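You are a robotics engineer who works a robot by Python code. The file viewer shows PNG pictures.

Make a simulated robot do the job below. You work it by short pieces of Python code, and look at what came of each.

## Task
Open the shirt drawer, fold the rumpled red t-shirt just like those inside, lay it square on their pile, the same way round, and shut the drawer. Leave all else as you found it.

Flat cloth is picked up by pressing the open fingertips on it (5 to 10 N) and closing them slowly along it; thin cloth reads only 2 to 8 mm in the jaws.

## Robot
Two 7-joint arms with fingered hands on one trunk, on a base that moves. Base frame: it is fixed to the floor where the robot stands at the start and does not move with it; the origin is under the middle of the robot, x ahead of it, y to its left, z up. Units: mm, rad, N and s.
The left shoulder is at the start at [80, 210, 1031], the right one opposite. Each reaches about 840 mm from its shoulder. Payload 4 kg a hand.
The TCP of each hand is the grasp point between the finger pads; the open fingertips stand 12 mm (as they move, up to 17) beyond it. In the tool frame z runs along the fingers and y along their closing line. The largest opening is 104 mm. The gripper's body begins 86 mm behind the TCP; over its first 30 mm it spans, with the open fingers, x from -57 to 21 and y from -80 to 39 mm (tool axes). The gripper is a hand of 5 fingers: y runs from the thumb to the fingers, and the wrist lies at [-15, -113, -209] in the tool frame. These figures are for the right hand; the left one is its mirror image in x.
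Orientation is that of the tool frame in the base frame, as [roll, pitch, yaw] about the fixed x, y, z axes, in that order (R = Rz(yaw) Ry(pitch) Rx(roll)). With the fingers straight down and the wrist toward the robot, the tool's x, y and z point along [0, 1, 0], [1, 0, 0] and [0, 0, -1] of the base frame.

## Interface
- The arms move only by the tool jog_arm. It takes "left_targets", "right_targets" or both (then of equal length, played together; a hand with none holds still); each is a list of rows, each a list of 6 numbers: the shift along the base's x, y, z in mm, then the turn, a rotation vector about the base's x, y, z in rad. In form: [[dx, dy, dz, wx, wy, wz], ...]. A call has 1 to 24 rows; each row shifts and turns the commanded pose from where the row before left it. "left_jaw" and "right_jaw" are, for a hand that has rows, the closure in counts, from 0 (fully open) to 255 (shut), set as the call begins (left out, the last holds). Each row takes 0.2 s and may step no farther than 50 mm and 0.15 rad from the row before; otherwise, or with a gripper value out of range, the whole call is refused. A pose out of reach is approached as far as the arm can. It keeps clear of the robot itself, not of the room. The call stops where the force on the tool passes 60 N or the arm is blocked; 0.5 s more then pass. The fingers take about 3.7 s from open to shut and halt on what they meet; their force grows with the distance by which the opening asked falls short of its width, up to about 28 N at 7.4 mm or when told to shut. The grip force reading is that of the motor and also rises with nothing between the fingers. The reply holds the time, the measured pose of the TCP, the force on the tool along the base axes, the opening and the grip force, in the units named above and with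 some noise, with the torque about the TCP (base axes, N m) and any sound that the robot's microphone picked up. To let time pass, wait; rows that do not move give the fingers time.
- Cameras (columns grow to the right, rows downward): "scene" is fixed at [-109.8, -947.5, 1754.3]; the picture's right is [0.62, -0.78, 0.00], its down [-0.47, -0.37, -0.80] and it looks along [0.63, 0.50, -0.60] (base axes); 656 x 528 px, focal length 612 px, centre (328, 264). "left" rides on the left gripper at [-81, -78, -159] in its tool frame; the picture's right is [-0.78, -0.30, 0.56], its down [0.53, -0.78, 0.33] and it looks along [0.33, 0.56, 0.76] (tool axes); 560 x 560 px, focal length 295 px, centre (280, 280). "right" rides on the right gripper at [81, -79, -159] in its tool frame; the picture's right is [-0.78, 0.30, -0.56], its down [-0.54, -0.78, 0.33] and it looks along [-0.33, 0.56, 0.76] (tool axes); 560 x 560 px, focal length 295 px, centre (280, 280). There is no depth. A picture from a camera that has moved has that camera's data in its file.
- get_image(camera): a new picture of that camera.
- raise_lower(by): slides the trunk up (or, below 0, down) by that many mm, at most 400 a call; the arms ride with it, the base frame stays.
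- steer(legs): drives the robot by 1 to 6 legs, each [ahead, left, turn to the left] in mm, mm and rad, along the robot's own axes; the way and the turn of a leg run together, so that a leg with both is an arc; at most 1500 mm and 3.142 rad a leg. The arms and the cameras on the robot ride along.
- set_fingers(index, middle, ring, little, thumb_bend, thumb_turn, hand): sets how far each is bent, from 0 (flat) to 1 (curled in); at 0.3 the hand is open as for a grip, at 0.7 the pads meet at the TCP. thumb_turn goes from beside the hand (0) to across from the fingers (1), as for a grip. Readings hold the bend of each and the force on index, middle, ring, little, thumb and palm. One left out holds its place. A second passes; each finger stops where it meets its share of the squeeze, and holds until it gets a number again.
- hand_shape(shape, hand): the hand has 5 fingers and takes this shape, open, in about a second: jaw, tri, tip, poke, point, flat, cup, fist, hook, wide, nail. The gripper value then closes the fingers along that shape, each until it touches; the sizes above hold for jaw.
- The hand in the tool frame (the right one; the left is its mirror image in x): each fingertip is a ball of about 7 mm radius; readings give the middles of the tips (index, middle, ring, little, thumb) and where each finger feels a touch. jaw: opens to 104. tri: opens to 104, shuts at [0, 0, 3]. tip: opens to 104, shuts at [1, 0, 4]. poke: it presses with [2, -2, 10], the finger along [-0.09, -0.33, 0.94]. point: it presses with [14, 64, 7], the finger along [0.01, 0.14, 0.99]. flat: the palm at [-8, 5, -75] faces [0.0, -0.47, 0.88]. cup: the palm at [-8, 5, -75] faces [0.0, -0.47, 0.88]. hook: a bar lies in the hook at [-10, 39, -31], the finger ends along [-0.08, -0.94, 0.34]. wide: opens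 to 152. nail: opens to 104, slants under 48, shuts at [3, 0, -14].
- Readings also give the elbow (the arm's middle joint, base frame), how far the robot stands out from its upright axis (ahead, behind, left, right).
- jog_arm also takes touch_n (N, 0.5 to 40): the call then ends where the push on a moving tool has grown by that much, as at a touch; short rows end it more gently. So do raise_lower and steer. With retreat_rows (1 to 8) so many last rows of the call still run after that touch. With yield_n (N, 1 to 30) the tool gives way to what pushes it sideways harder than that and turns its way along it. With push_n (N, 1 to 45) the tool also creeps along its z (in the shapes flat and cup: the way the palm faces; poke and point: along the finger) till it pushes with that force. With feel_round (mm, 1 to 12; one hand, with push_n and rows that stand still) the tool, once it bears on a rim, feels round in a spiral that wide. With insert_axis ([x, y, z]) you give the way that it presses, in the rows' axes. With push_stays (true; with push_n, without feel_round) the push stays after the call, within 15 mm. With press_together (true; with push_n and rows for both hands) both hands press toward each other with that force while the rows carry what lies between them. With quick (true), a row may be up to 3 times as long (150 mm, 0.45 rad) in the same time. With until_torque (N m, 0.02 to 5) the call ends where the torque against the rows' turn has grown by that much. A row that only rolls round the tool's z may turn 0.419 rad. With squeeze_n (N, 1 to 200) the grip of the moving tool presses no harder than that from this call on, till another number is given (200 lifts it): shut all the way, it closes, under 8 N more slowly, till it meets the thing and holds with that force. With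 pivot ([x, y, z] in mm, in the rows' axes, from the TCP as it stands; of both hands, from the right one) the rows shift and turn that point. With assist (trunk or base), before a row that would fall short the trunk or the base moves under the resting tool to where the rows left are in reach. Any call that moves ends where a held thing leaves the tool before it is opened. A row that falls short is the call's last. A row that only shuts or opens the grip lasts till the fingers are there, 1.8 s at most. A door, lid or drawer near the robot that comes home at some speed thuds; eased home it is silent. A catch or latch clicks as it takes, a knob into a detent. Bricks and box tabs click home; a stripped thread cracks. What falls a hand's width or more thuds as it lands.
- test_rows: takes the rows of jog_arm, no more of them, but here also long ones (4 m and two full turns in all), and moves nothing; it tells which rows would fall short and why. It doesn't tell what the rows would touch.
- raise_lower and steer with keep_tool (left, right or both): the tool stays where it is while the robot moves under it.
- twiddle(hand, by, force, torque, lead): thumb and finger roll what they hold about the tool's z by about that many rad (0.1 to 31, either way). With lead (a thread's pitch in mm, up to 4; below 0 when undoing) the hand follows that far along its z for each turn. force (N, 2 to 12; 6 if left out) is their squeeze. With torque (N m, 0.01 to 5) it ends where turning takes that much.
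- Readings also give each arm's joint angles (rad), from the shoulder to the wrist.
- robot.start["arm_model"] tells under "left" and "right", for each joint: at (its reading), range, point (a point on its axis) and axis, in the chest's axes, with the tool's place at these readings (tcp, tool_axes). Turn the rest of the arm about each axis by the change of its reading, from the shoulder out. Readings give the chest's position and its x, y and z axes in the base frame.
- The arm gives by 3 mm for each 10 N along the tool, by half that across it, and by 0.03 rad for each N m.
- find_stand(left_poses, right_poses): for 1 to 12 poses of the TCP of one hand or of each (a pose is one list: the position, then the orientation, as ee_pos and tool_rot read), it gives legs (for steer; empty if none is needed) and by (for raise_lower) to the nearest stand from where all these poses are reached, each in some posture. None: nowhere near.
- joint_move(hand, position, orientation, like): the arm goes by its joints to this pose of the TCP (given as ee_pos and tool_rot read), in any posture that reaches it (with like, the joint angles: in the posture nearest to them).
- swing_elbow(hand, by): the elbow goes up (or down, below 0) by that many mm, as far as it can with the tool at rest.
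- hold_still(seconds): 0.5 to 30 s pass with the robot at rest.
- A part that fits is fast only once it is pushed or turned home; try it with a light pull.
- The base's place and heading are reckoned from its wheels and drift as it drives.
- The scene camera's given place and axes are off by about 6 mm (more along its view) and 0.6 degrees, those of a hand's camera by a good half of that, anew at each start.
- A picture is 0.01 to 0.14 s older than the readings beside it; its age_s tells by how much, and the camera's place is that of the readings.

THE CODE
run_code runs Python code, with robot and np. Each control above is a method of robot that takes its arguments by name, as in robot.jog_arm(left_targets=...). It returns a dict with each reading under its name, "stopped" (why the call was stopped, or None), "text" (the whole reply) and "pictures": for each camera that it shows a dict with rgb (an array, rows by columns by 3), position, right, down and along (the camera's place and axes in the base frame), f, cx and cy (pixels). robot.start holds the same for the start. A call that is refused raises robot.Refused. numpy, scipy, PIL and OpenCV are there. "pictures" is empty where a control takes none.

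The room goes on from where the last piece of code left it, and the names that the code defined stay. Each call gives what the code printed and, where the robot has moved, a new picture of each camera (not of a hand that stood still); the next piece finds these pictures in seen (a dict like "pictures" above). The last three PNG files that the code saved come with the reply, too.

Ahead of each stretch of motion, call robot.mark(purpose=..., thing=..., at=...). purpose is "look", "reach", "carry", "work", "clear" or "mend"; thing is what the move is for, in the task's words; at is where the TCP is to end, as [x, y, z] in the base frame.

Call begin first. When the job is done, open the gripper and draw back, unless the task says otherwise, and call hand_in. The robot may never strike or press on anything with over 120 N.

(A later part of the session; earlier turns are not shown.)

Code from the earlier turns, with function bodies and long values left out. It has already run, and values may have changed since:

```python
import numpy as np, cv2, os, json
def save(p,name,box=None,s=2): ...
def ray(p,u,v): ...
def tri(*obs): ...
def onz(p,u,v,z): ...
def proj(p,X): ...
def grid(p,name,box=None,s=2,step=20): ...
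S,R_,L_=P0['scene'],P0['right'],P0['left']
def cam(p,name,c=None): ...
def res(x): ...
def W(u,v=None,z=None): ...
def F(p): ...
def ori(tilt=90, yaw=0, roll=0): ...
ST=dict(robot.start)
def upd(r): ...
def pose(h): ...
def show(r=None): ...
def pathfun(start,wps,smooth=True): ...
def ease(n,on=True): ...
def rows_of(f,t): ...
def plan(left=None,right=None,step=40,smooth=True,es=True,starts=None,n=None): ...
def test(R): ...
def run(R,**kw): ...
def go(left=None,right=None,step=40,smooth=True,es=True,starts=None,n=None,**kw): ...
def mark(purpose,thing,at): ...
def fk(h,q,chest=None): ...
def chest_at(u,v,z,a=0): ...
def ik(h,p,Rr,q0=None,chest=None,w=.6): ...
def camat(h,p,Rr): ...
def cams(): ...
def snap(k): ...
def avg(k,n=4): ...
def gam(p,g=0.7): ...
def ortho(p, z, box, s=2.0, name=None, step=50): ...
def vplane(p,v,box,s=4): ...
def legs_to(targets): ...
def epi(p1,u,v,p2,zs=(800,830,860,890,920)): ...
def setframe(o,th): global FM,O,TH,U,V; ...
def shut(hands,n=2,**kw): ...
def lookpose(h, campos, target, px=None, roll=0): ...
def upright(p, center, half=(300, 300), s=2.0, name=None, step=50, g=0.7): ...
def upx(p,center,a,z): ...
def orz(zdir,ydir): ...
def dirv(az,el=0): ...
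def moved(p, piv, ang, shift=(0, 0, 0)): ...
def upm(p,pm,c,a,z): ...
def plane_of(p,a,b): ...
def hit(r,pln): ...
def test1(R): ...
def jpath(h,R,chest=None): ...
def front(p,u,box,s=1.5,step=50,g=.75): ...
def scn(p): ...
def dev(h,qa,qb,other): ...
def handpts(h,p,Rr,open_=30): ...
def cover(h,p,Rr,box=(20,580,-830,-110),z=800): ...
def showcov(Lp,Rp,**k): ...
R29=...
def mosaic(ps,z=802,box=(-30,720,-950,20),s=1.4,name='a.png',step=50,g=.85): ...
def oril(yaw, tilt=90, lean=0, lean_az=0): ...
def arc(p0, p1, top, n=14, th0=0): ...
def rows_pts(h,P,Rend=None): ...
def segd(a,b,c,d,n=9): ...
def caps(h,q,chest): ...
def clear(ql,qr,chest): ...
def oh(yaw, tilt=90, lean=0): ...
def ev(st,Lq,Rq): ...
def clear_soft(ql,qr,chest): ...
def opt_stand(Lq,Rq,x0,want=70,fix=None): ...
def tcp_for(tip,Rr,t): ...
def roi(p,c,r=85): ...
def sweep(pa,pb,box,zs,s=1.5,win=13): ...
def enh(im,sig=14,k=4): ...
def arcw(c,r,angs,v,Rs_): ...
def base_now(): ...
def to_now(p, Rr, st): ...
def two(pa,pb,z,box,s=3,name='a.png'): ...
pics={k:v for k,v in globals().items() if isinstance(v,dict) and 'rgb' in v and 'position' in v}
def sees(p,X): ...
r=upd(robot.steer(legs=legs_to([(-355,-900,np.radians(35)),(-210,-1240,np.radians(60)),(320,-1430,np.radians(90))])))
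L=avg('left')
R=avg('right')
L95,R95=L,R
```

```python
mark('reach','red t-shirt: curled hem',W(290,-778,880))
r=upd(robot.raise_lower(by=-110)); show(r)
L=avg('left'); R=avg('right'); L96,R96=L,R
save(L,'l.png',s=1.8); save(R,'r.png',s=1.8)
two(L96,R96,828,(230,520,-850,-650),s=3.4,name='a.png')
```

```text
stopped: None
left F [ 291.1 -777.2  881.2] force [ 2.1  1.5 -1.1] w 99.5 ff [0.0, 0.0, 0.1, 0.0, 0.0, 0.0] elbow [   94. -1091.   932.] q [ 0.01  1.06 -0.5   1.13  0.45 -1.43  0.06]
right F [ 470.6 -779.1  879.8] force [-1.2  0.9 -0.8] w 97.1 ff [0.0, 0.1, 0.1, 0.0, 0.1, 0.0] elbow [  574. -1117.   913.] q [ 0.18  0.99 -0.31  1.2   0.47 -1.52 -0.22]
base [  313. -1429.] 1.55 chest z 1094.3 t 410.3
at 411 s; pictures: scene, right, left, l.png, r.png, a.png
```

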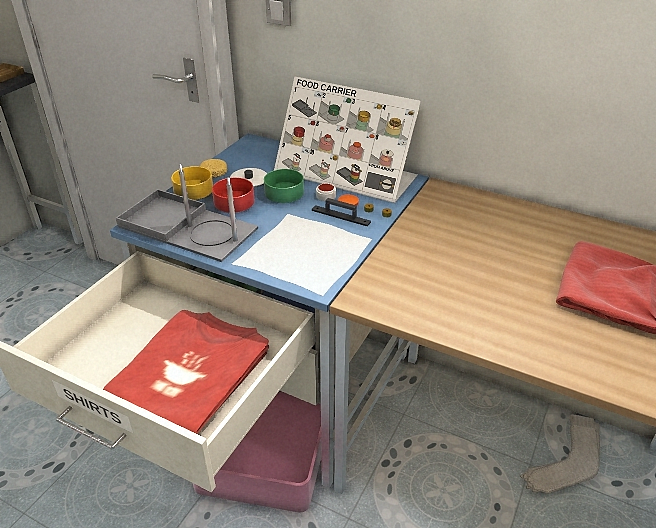

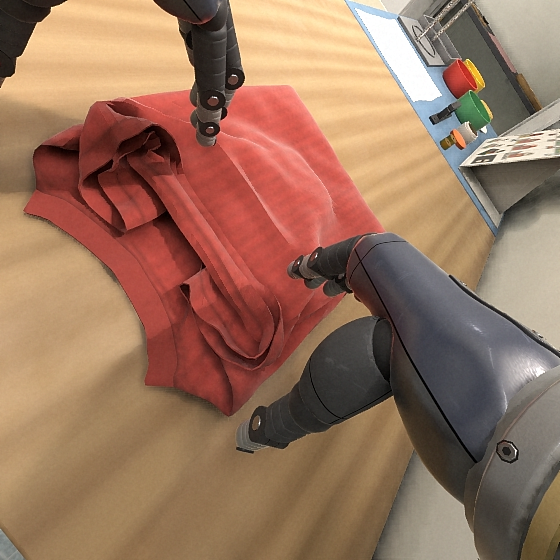

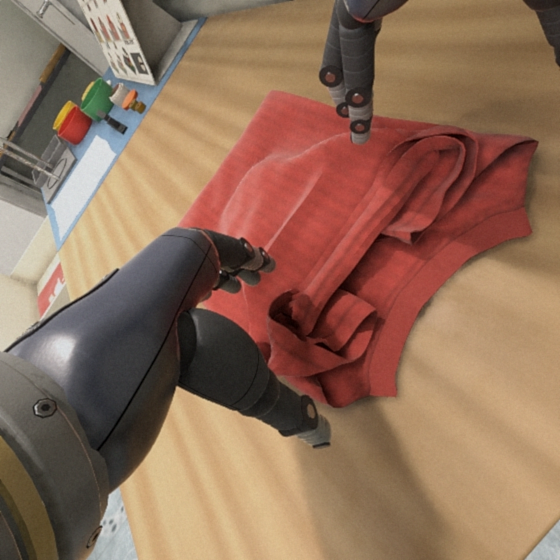

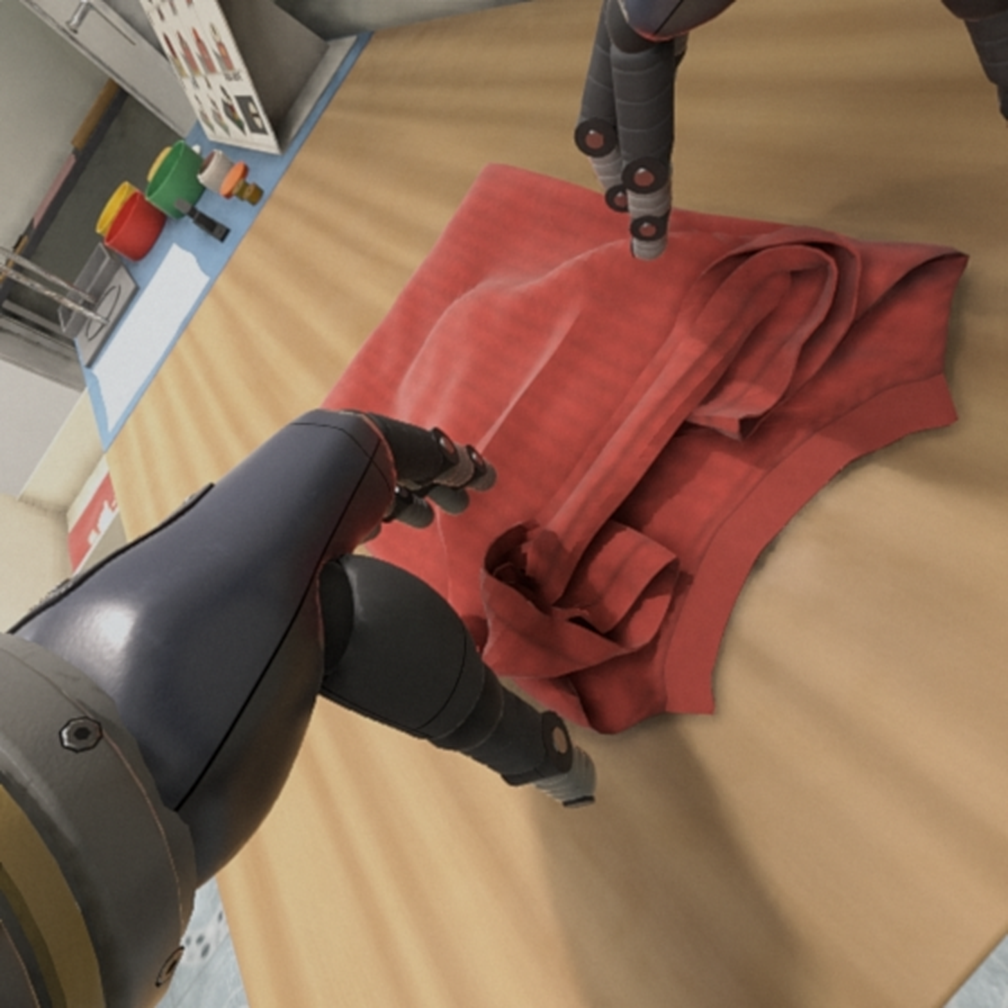

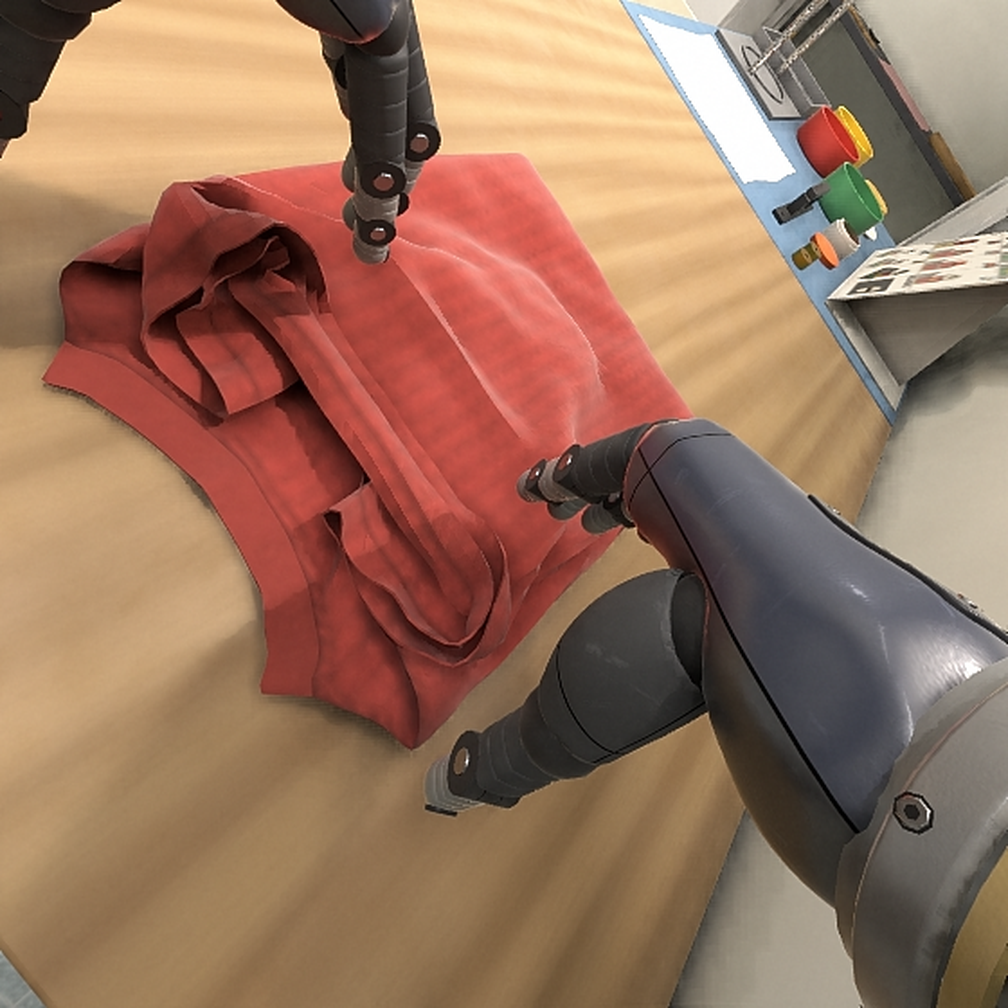

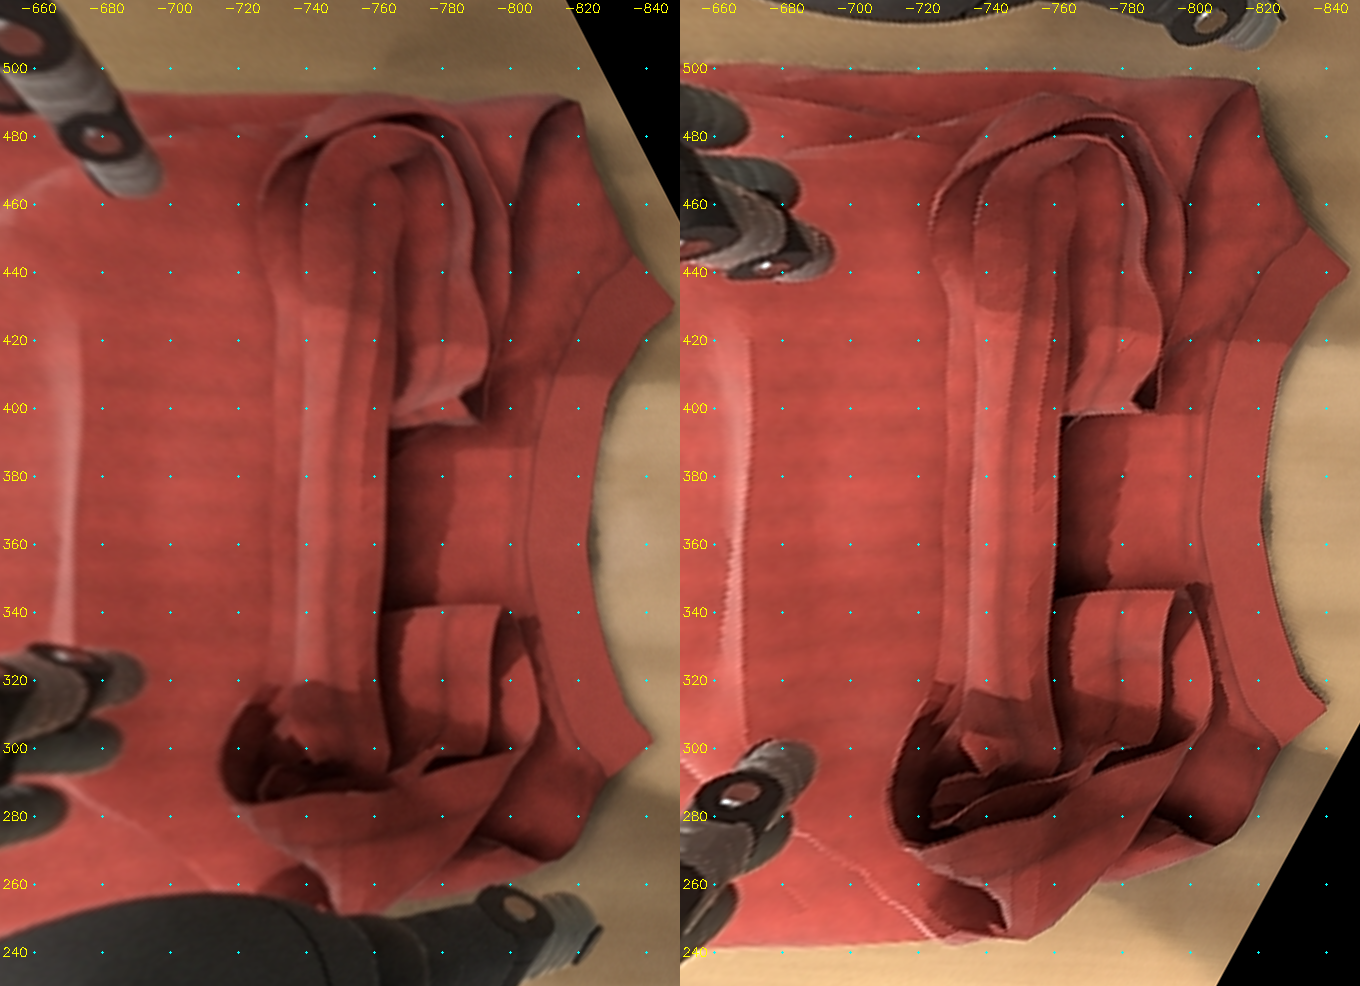

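```python
def opt(P,u,v,z=828):
    return proj(P,W(u,v,z))
def t2(a,b,z=828):
    pa=opt(L96,a[0],a[1],z); pb=opt(R96,b[0],b[1],z)
    X=tri((L96,pa[0],pa[1]),(R96,pb[0],pb[1]))
    return F(X[0] if isinstance(X,tuple) else X).round(1)
for nm,a,b in [('neck far',(429,-848),(440,-847)),('neck near',(302,-842),(311,-840)),('flap near corner',(342,-797),(346,-795)),('flap far corner',(395,-792),(399,-790)),
 ('near ring kink',(284,-719),(271,-715)),('near ring mid',(288,-760),(283,-757)),('far ring out top',(487,-767),(485,-767)),('far ring in top',(483,-762),(481,-765)),('far shoulder',(490,-820),(495,-818))]:
    print(nm,t2(a,b))
zs=np.arange(798,860,1.0)
box=(240,510,-840,-660)
out=sweep(L96,R96,box,zs,s=2,win=15)
print(type(out), [np.shape(o) for o in out])
out2=sweep(R95,R96,box,zs,s=2,win=15)
def tab(o):
    H,C=o[0],o[1]
    print('   '+' '.join('%4d'%v for v in range(-680,-830,-10)))
    for u in range(500,240,-10):
        i=int((box[1]-u)*2)
        print(u,' '.join(('%4d'%H[i,int((box[3]-v)*2)] if C[i,int((box[3]-v)*2)]>0.6 else '   .') for v in range(-680,-830,-10)))
tab(out); tab(out2)
```

```text
neck far [ 442.2 -842.7  799.3]
neck near [ 298.6 -836.3  804.8]
flap near corner [ 342.4 -791.9  818.1]
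flap far corner [ 397.9 -786.9  818.6]
near ring kink [ 289.5 -736.6  852.7]
near ring mid [ 290.  -764.3  837.8]
far ring out top [ 483.7 -769.5  832.5]
far ring in top [ 480.3 -765.4  831.3]
far shoulder [ 498.7 -815.5  816.6]
<class 'tuple'> [(540, 360), (540, 360)]
   -680 -690 -700 -710 -720 -730 -740 -750 -760 -770 -780 -790 -800 -810 -820
500    .    .    .  813  812    .    .    .    .    .    .  813    .  816    .
490    .    .    .    .    .    .  824    .    .    .    .  803  818  820    .
480  819    .    .  835    .    .    .    .  837  834  832  832  809  821  819
470    .    .    .  835    .  834  835  836  837    .  833  835    .    .  816
460    .    .    .    .    .    .    .  798  808  799  836  838    .    .    .
450    .    .    .    .    .    .    .    .    .    .    .    .    .    .  805
440    .    .    .  824    .  798  853    .  801    .    .    .  803    .    .
430    .    .  827    .    .  802  805    .    .    .    .  833    .    .    .
420    .    .    .    .    .  798  799    .  800    .  841    .    .    .    .
410  843  831    .    .    .  798  798    .    .    .  822    .    .    .    .
400  855  856  825  824    .  798    .    .    .  821    .    .    .    .    .
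390    .    .    .    .  855  798    .    .    .  820  802    .    .    .    .
380    .    .  828    .    .  854    .    .    .    .    .    .    .    .    .
370    .    .    .  828  854  853    .    .    .    .    .    .    .    .    .
360    .    .    .  824  852    .    .    .    .  798    .    .    .    .    .
350    .    .    .    .  853  802    .    .    .    .    .  818    .  829  831
340    .    .    .    .    .    .    .    .    .  816  817    .    .  822  821
330    .    .    .    .    .    .    .    .  803    .  798    .    .  817  818
320    .    .    .    .    .    .    .  837    .    .  858    .    .    .    .
310    .  853    .  827  829    .    .  836    .    .    .    .    .    .    .
300    .    .  831  828  827    .    .    .    .  824  824    .    .    .  812
290    .    .    .    .    .    .  854  849  845    .  825    .  810    .    .
280    .    .  838    .  808    .    .    .    .  827  813  810  811    .    .
270    .    .    .    .    .    .    .  844    .    .  814  817  820    .  798
260    .    .    .    .    .    .    .    .    .  827  817    .    .  804    .
250    .    .    .    .  814    .    .    .    .    .    .    .    .    .    .
   -680 -690 -700 -710 -720 -730 -740 -750 -760 -770 -780 -790 -800 -810 -820
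500  816  812  813  810  814  814  815    .    .    .    .  813  813  816  827
490  827  826  824    .  824  825    .    .  829    .  829    .  823  823  811
480    .  831  834  834  832  829  833  835  835  834  822  818  822  825  807
470    .    .  835  837  831  836  837  835  816  815  820  818  818  822  798
460    .    .  830  827    .  836  832  822  816  811  817  814  815  803  801
450    .    .  823  824    .    .  832  825  816  812  819  812  814  809  805
440    .  800  817  829  827  828    .  827  818  812  816  811  815  800  803
430  834  824  825  838  821  823    .  828  815  812  813  814  798  799    .
420  835  827  825  817  820  824  827  829  818  814  814  815  798    .    .
410  835  825  826  820  820  823  826  829  819  816  821  798  798    .    .
400  834  822  823  821  820  823  826  828  810  817  824  798  798  798  798
390  834  826  826  821  820  822  826  827  822  804  798  798  799    .  798
380  834  826  829  832  821  822  825  827  822  798  799  798    .    .  798
370  834  826  823  824  822  823  825  827  822  801  798  798    .  798  798
360  836  835  818  820  821  822  826  821  822  801  798  799    .  799  798
350  836  824  818  817  820  823  827  821  822  805  818  798  800    .  798
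340  837  821  829  822  820  824  828  830  811  812  812  813  799    .    .
330  838  830  827  821  821  825  828  824  815  814  812  814  798    .    .
320  838  835    .    .  823    .    .  828  816  811  809  801  798    .    .
310    .  828  826    .  837    .  800    .  824  808  807  802  802  801    .
300    .    .  823    .  846    .  832  823  822  828  809  802  804  801    .
290    .  819  827    .  846  831  832  843  839  822  823  818  821  799  821
280    .    .    .    .    .    .    .  841  838  816  822  804  807  802  830
270    .  829  828    .    .    .  840  837  835  826  818    .  799  799  800
260  822    .  827  830  831    .  837  833  836  799  816  811  810  807    .
250  826  827    .    .    .    .    .  833  833  833    .    .  808    .    .
at 411 s; pictures: none, as the robot has not moved
```

```python
print(ST['left_fingertips'],ST['right_fingertips'])
def tipsF(h,p,Rr):
    T=np.array(ST[h+'_fingertips'],float); p0,R0=pose(h)
    if np.abs(T).max()>300: T=R0.inv().apply(T-p0)
    return np.array([F(p+Rr.apply(t)) for t in T]).round(1)
print(tipsF('left',W(297,-778,831),oh(60,90))); print(tipsF('right',W(442,-792,830.5),oh(115,90)))
stn=(313,-1429,1094,88.8)
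ev(stn,((297,-762,835),oh(60,90)),((442,-791,836),oh(115,90)))
ev(stn,((297,-866,831),oh(60,90)),((442,-870,829),oh(115,90)))
```

```text
[[-7.0, 58.8, 3.0], [10.6, 58.8, 3.4], [28.0, 60.9, -1.4], [42.2, 55.6, -18.8], [0.0, -58.9, 2.6]] [[6.1, 57.2, 2.2], [-11.4, 58.8, 4.9], [-27.0, 60.2, 0.2], [-43.6, 57.1, -19.2], [-0.3, -59.0, 1.9]]
[[ 332.5 -730.6  828. ]
 [ 317.2 -721.8  827.6]
 [ 303.2 -711.3  832.4]
 [ 288.3 -708.7  849.8]
 [ 267.5 -829.   828.4]]
[[ 412.3 -742.7  828.3]
 [ 427.5 -733.9  825.6]
 [ 441.  -726.   830.3]
 [ 457.4 -721.8  849.7]
 [ 467.2 -845.3  828.6]]
(313, -1429, 1094, 88.8) L [ 0.    1.03 -0.5   0.98  0.5  -1.27 -0.07] 0.0 R [ 0.13  0.89 -0.34  1.21  0.43 -1.42 -0.2 ] 0.0 clr (29, 'cam', 'cam') elb [  100. -1098.   926.] [  564. -1138.   890.]
(313, -1429, 1094, 88.8) L [ 0.09  0.76 -0.56  1.5   0.4  -1.49  0.07] 0.0 R [ 0.19  0.67 -0.37  1.58  0.39 -1.56 -0.15] 0.0 clr (24, 'cam', 'cam') elb [   81. -1153.   866.] [  567. -1190.   847.]
at 411 s; pictures: none, as the robot has not moved
```

```python
mark('work','red t-shirt: brush the curled hem flat',W(297,-866,831))
oL,oR=oh(60,90),oh(115,90)
r=go(left=[(W(297,-760,850),oL),(W(297,-762,836),oL)],right=[(W(442,-789,850),oR),(W(442,-789,837),oR)],n=5)
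r=go(left=[(W(297,-778,831.5),oL),(W(297,-812,831),oL)],right=[(W(442,-791,831),oR),(W(442,-822,830),oR)],n=8,es=False); show(r)
L=avg('left'); R=avg('right'); L97,R97=L,R
save(L,'l.png',box=(150,80,560,490),s=2.4); save(R,'r.png',box=(0,60,420,480),s=2.4)
```

```text
stopped: None
left F [ 296.5 -812.6  831.2] force [-1.8  0.2 -0.9] w 99.5 ff [0.1, 0.0, 0.1, 0.1, 0.1, 0.1] elbow [   87. -1125.   889.] q [ 0.04  0.88 -0.52  1.28  0.43 -1.4   0.01]
right F [ 442.1 -822.3  830.3] force [-1.1  1.   0.2] w 97.1 ff [0.1, 0.0, 0.0, 0.0, 0.1, 0.1] elbow [  563. -1158.   868.] q [ 0.16  0.78 -0.35  1.4   0.41 -1.49 -0.18]
base [  313. -1429.] 1.55 chest z 1094.2 t 415.7
at 417 s; pictures: scene, right, left, l.png, r.png
```

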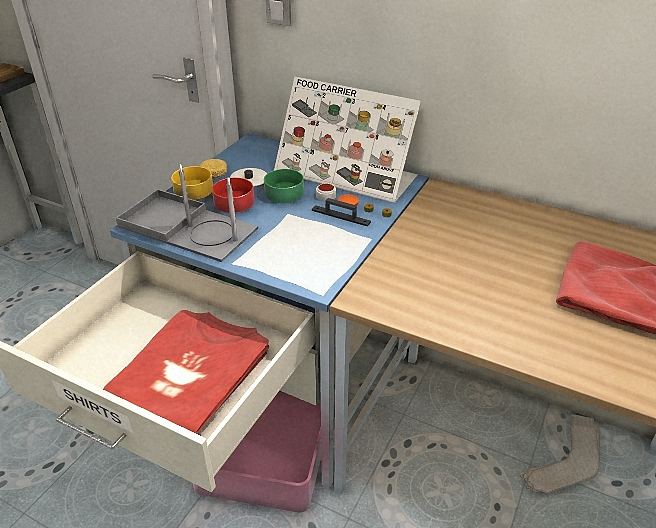

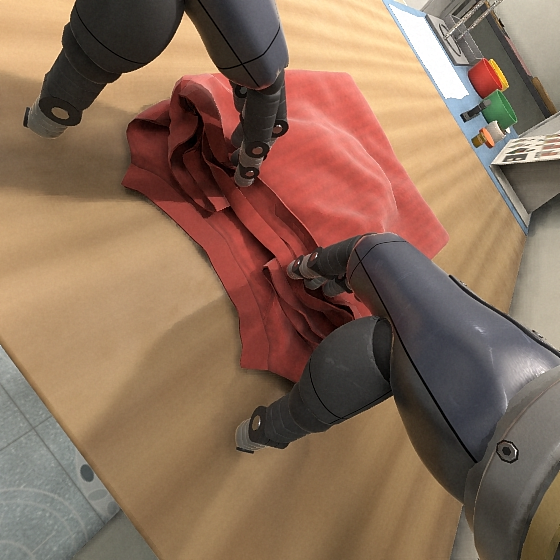

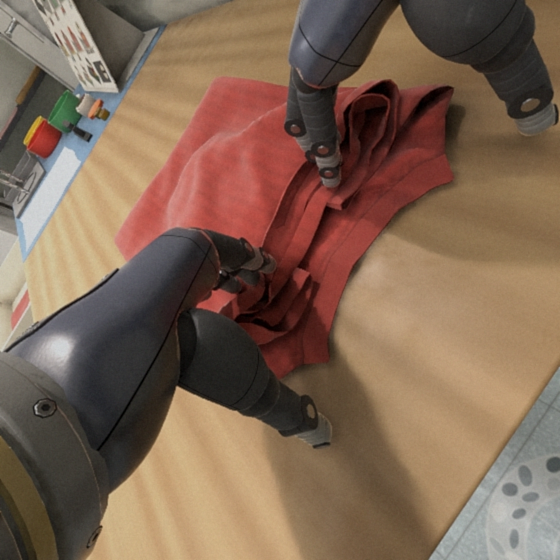

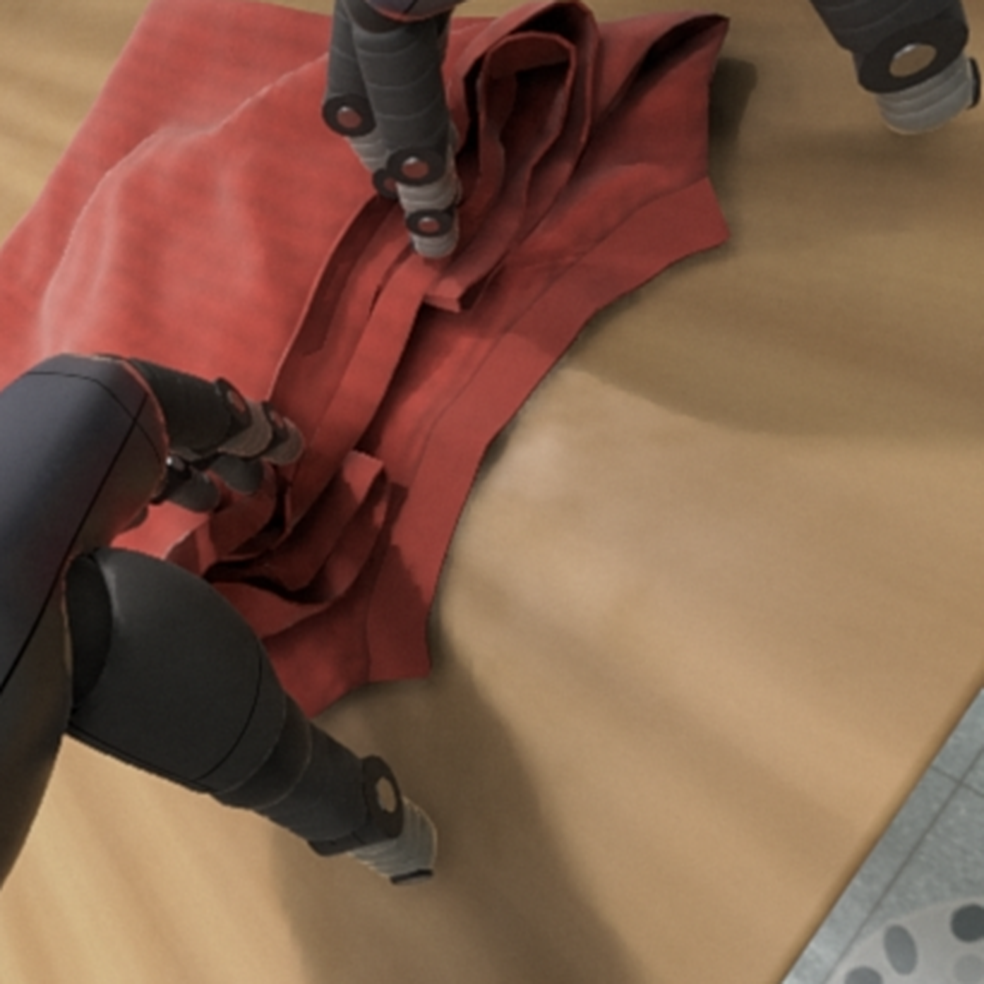

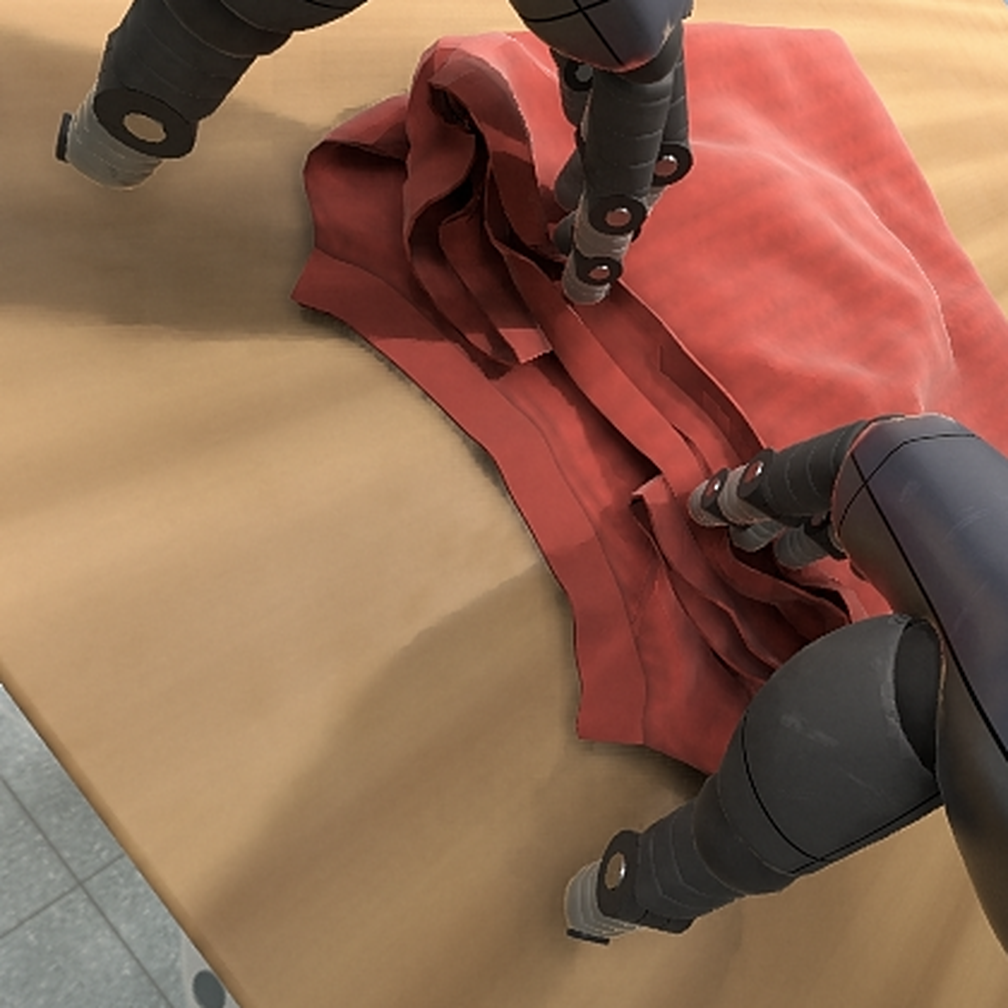

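```python
r=go(left=[(W(295,-845,830),oL)],right=[(W(444,-852,829),oR)],n=5,es=False); show(r)
L=avg('left'); R=avg('right'); L98,R98=L,R
save(L,'l.png',box=(150,80,560,490),s=2.4); save(R,'r.png',box=(0,60,420,480),s=2.4)
mosaic([L,R],818,box=(200,560,-900,-440),s=2.4,name='a.png')
```

```text
stopped: None
left F [ 295.8 -844.9  830.2] force [-0.3  2.4 -2.9] w 99.5 ff [0.0, 0.0, 0.1, 0.0, 0.0, 0.0] elbow [   82. -1142.   873.] q [ 0.06  0.8  -0.54  1.43  0.4  -1.46  0.05]
right F [ 443.9 -851.5  828.8] force [-0.8  1.1 -1. ] w 97.1 ff [0.1, 0.0, 0.0, 0.1, 0.0, 0.1] elbow [  564. -1180.   852.] q [ 0.18  0.69 -0.36  1.54  0.39 -1.54 -0.16]
base [  313. -1429.] 1.55 chest z 1094.2 t 420.4
at 421 s; pictures: scene, right, left, l.png, r.png, a.png
```

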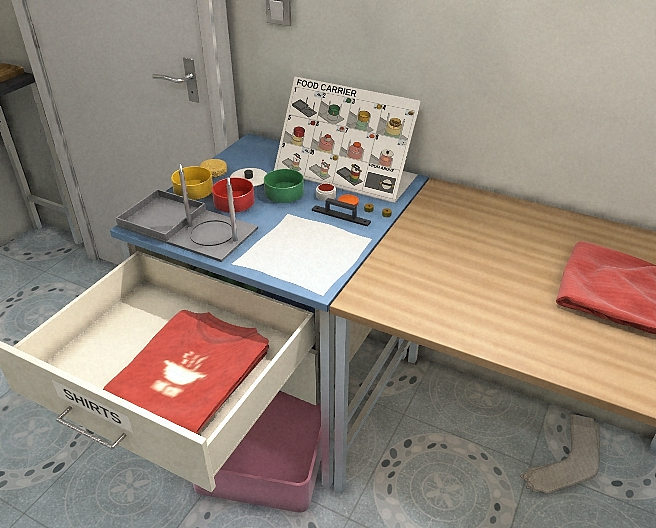

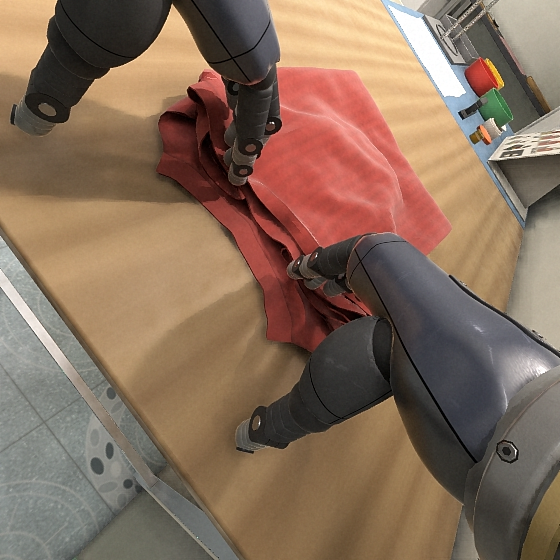

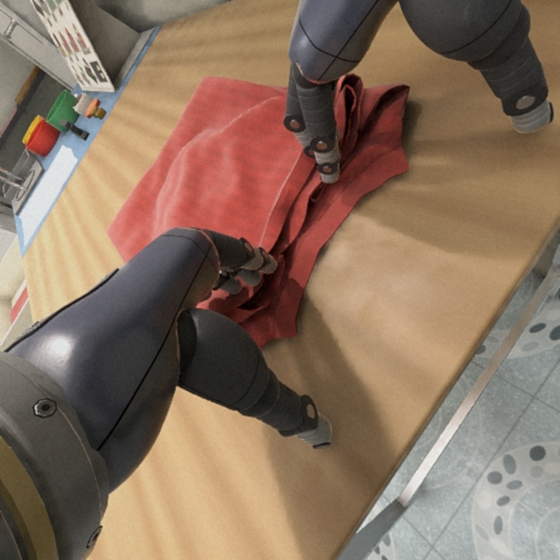

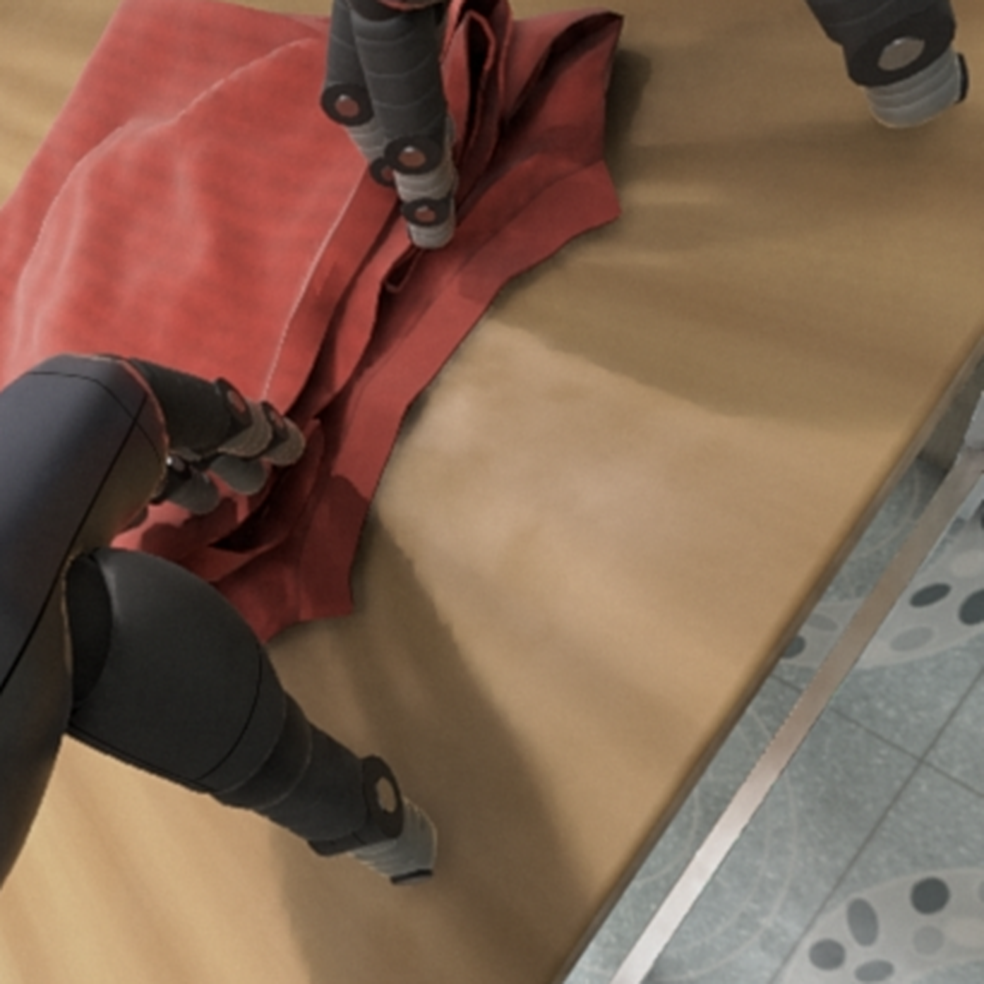

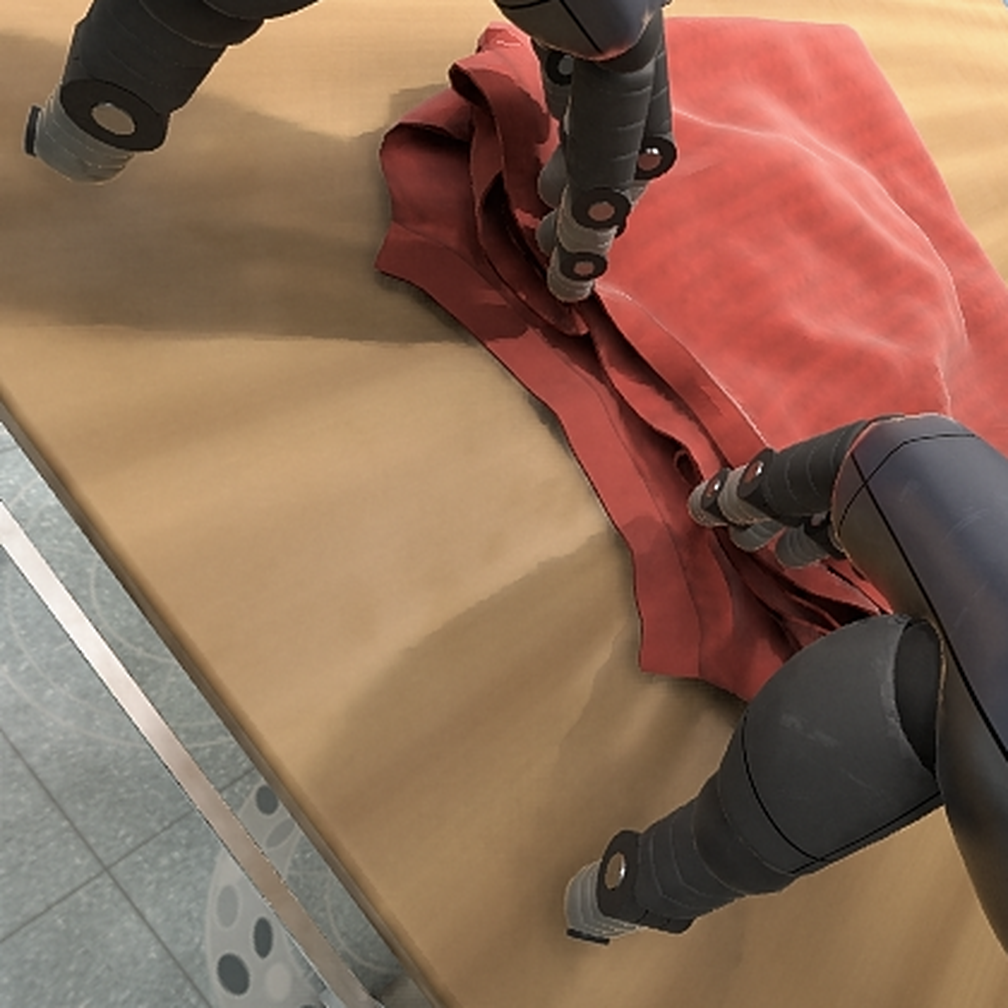

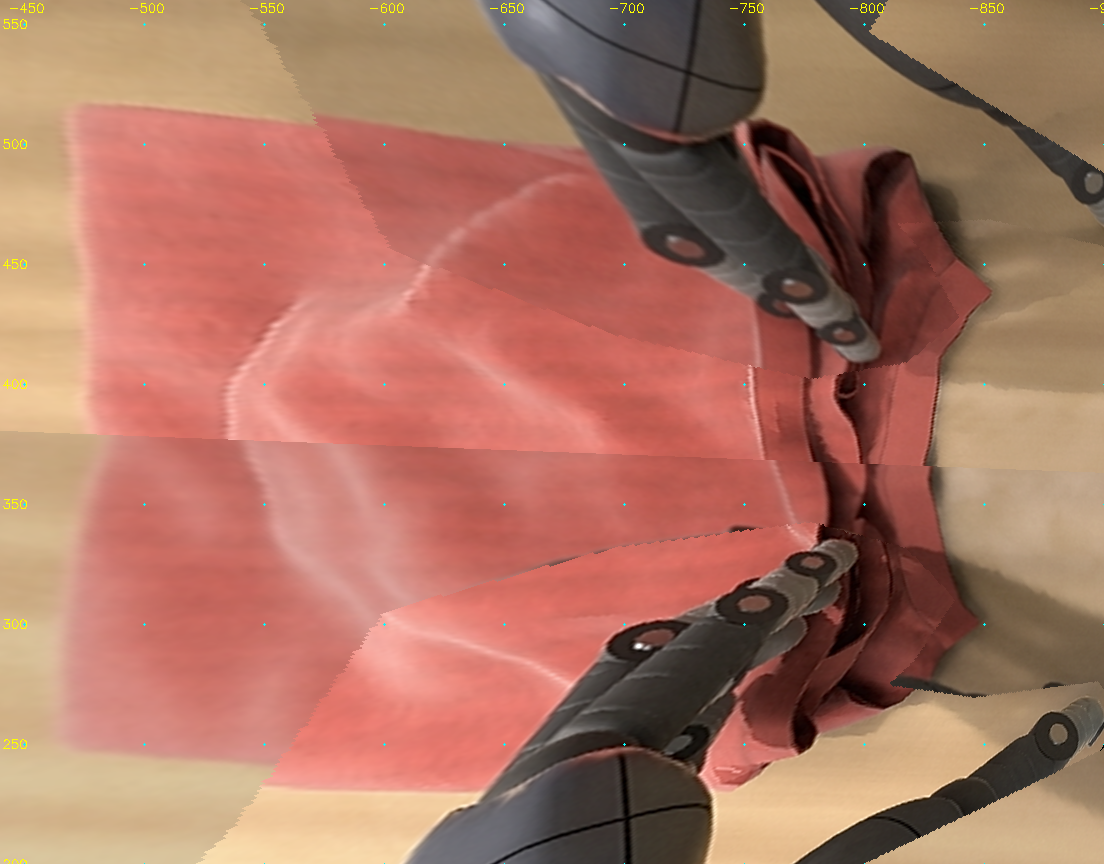

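```python
r=go(left=[(W(293,-862,833),oL),(W(290,-868,860),oL),(W(288,-830,885),oh(65,90))],right=[(W(446,-867,832),oR),(W(450,-872,860),oR),(W(462,-830,885),oh(115,90))],n=8); show(r)
L=avg('left'); R=avg('right'); L99,R99=L,R
save(L,'l.png',box=(150,60,560,470),s=2.4); save(R,'r.png',box=(0,60,420,480),s=2.4)
two(L,R,822,(230,520,-860,-660),s=3.4,name='a.png')
```

```text
stopped: None
left F [ 288.  -830.   884.9] force [ 0.3  1.8 -1.5] w 99.5 ff [0.0, 0.0, 0.0, 0.1, 0.0, 0.1] elbow [   85. -1112.   904.] q [ 0.05  0.94 -0.51  1.4   0.41 -1.57  0.14]
right F [ 460.8 -830.1  885.3] force [-2.3 -1.7 -1.4] w 97.1 ff [0.0, 0.0, 0.0, 0.1, 0.1, 0.0] elbow [  572. -1140.   887.] q [ 0.19  0.87 -0.3   1.45  0.46 -1.64 -0.18]
base [  313. -1429.] 1.55 chest z 1094.2 t 425.3
at 426 s; pictures: scene, right, left, l.png, r.png, a.png
```

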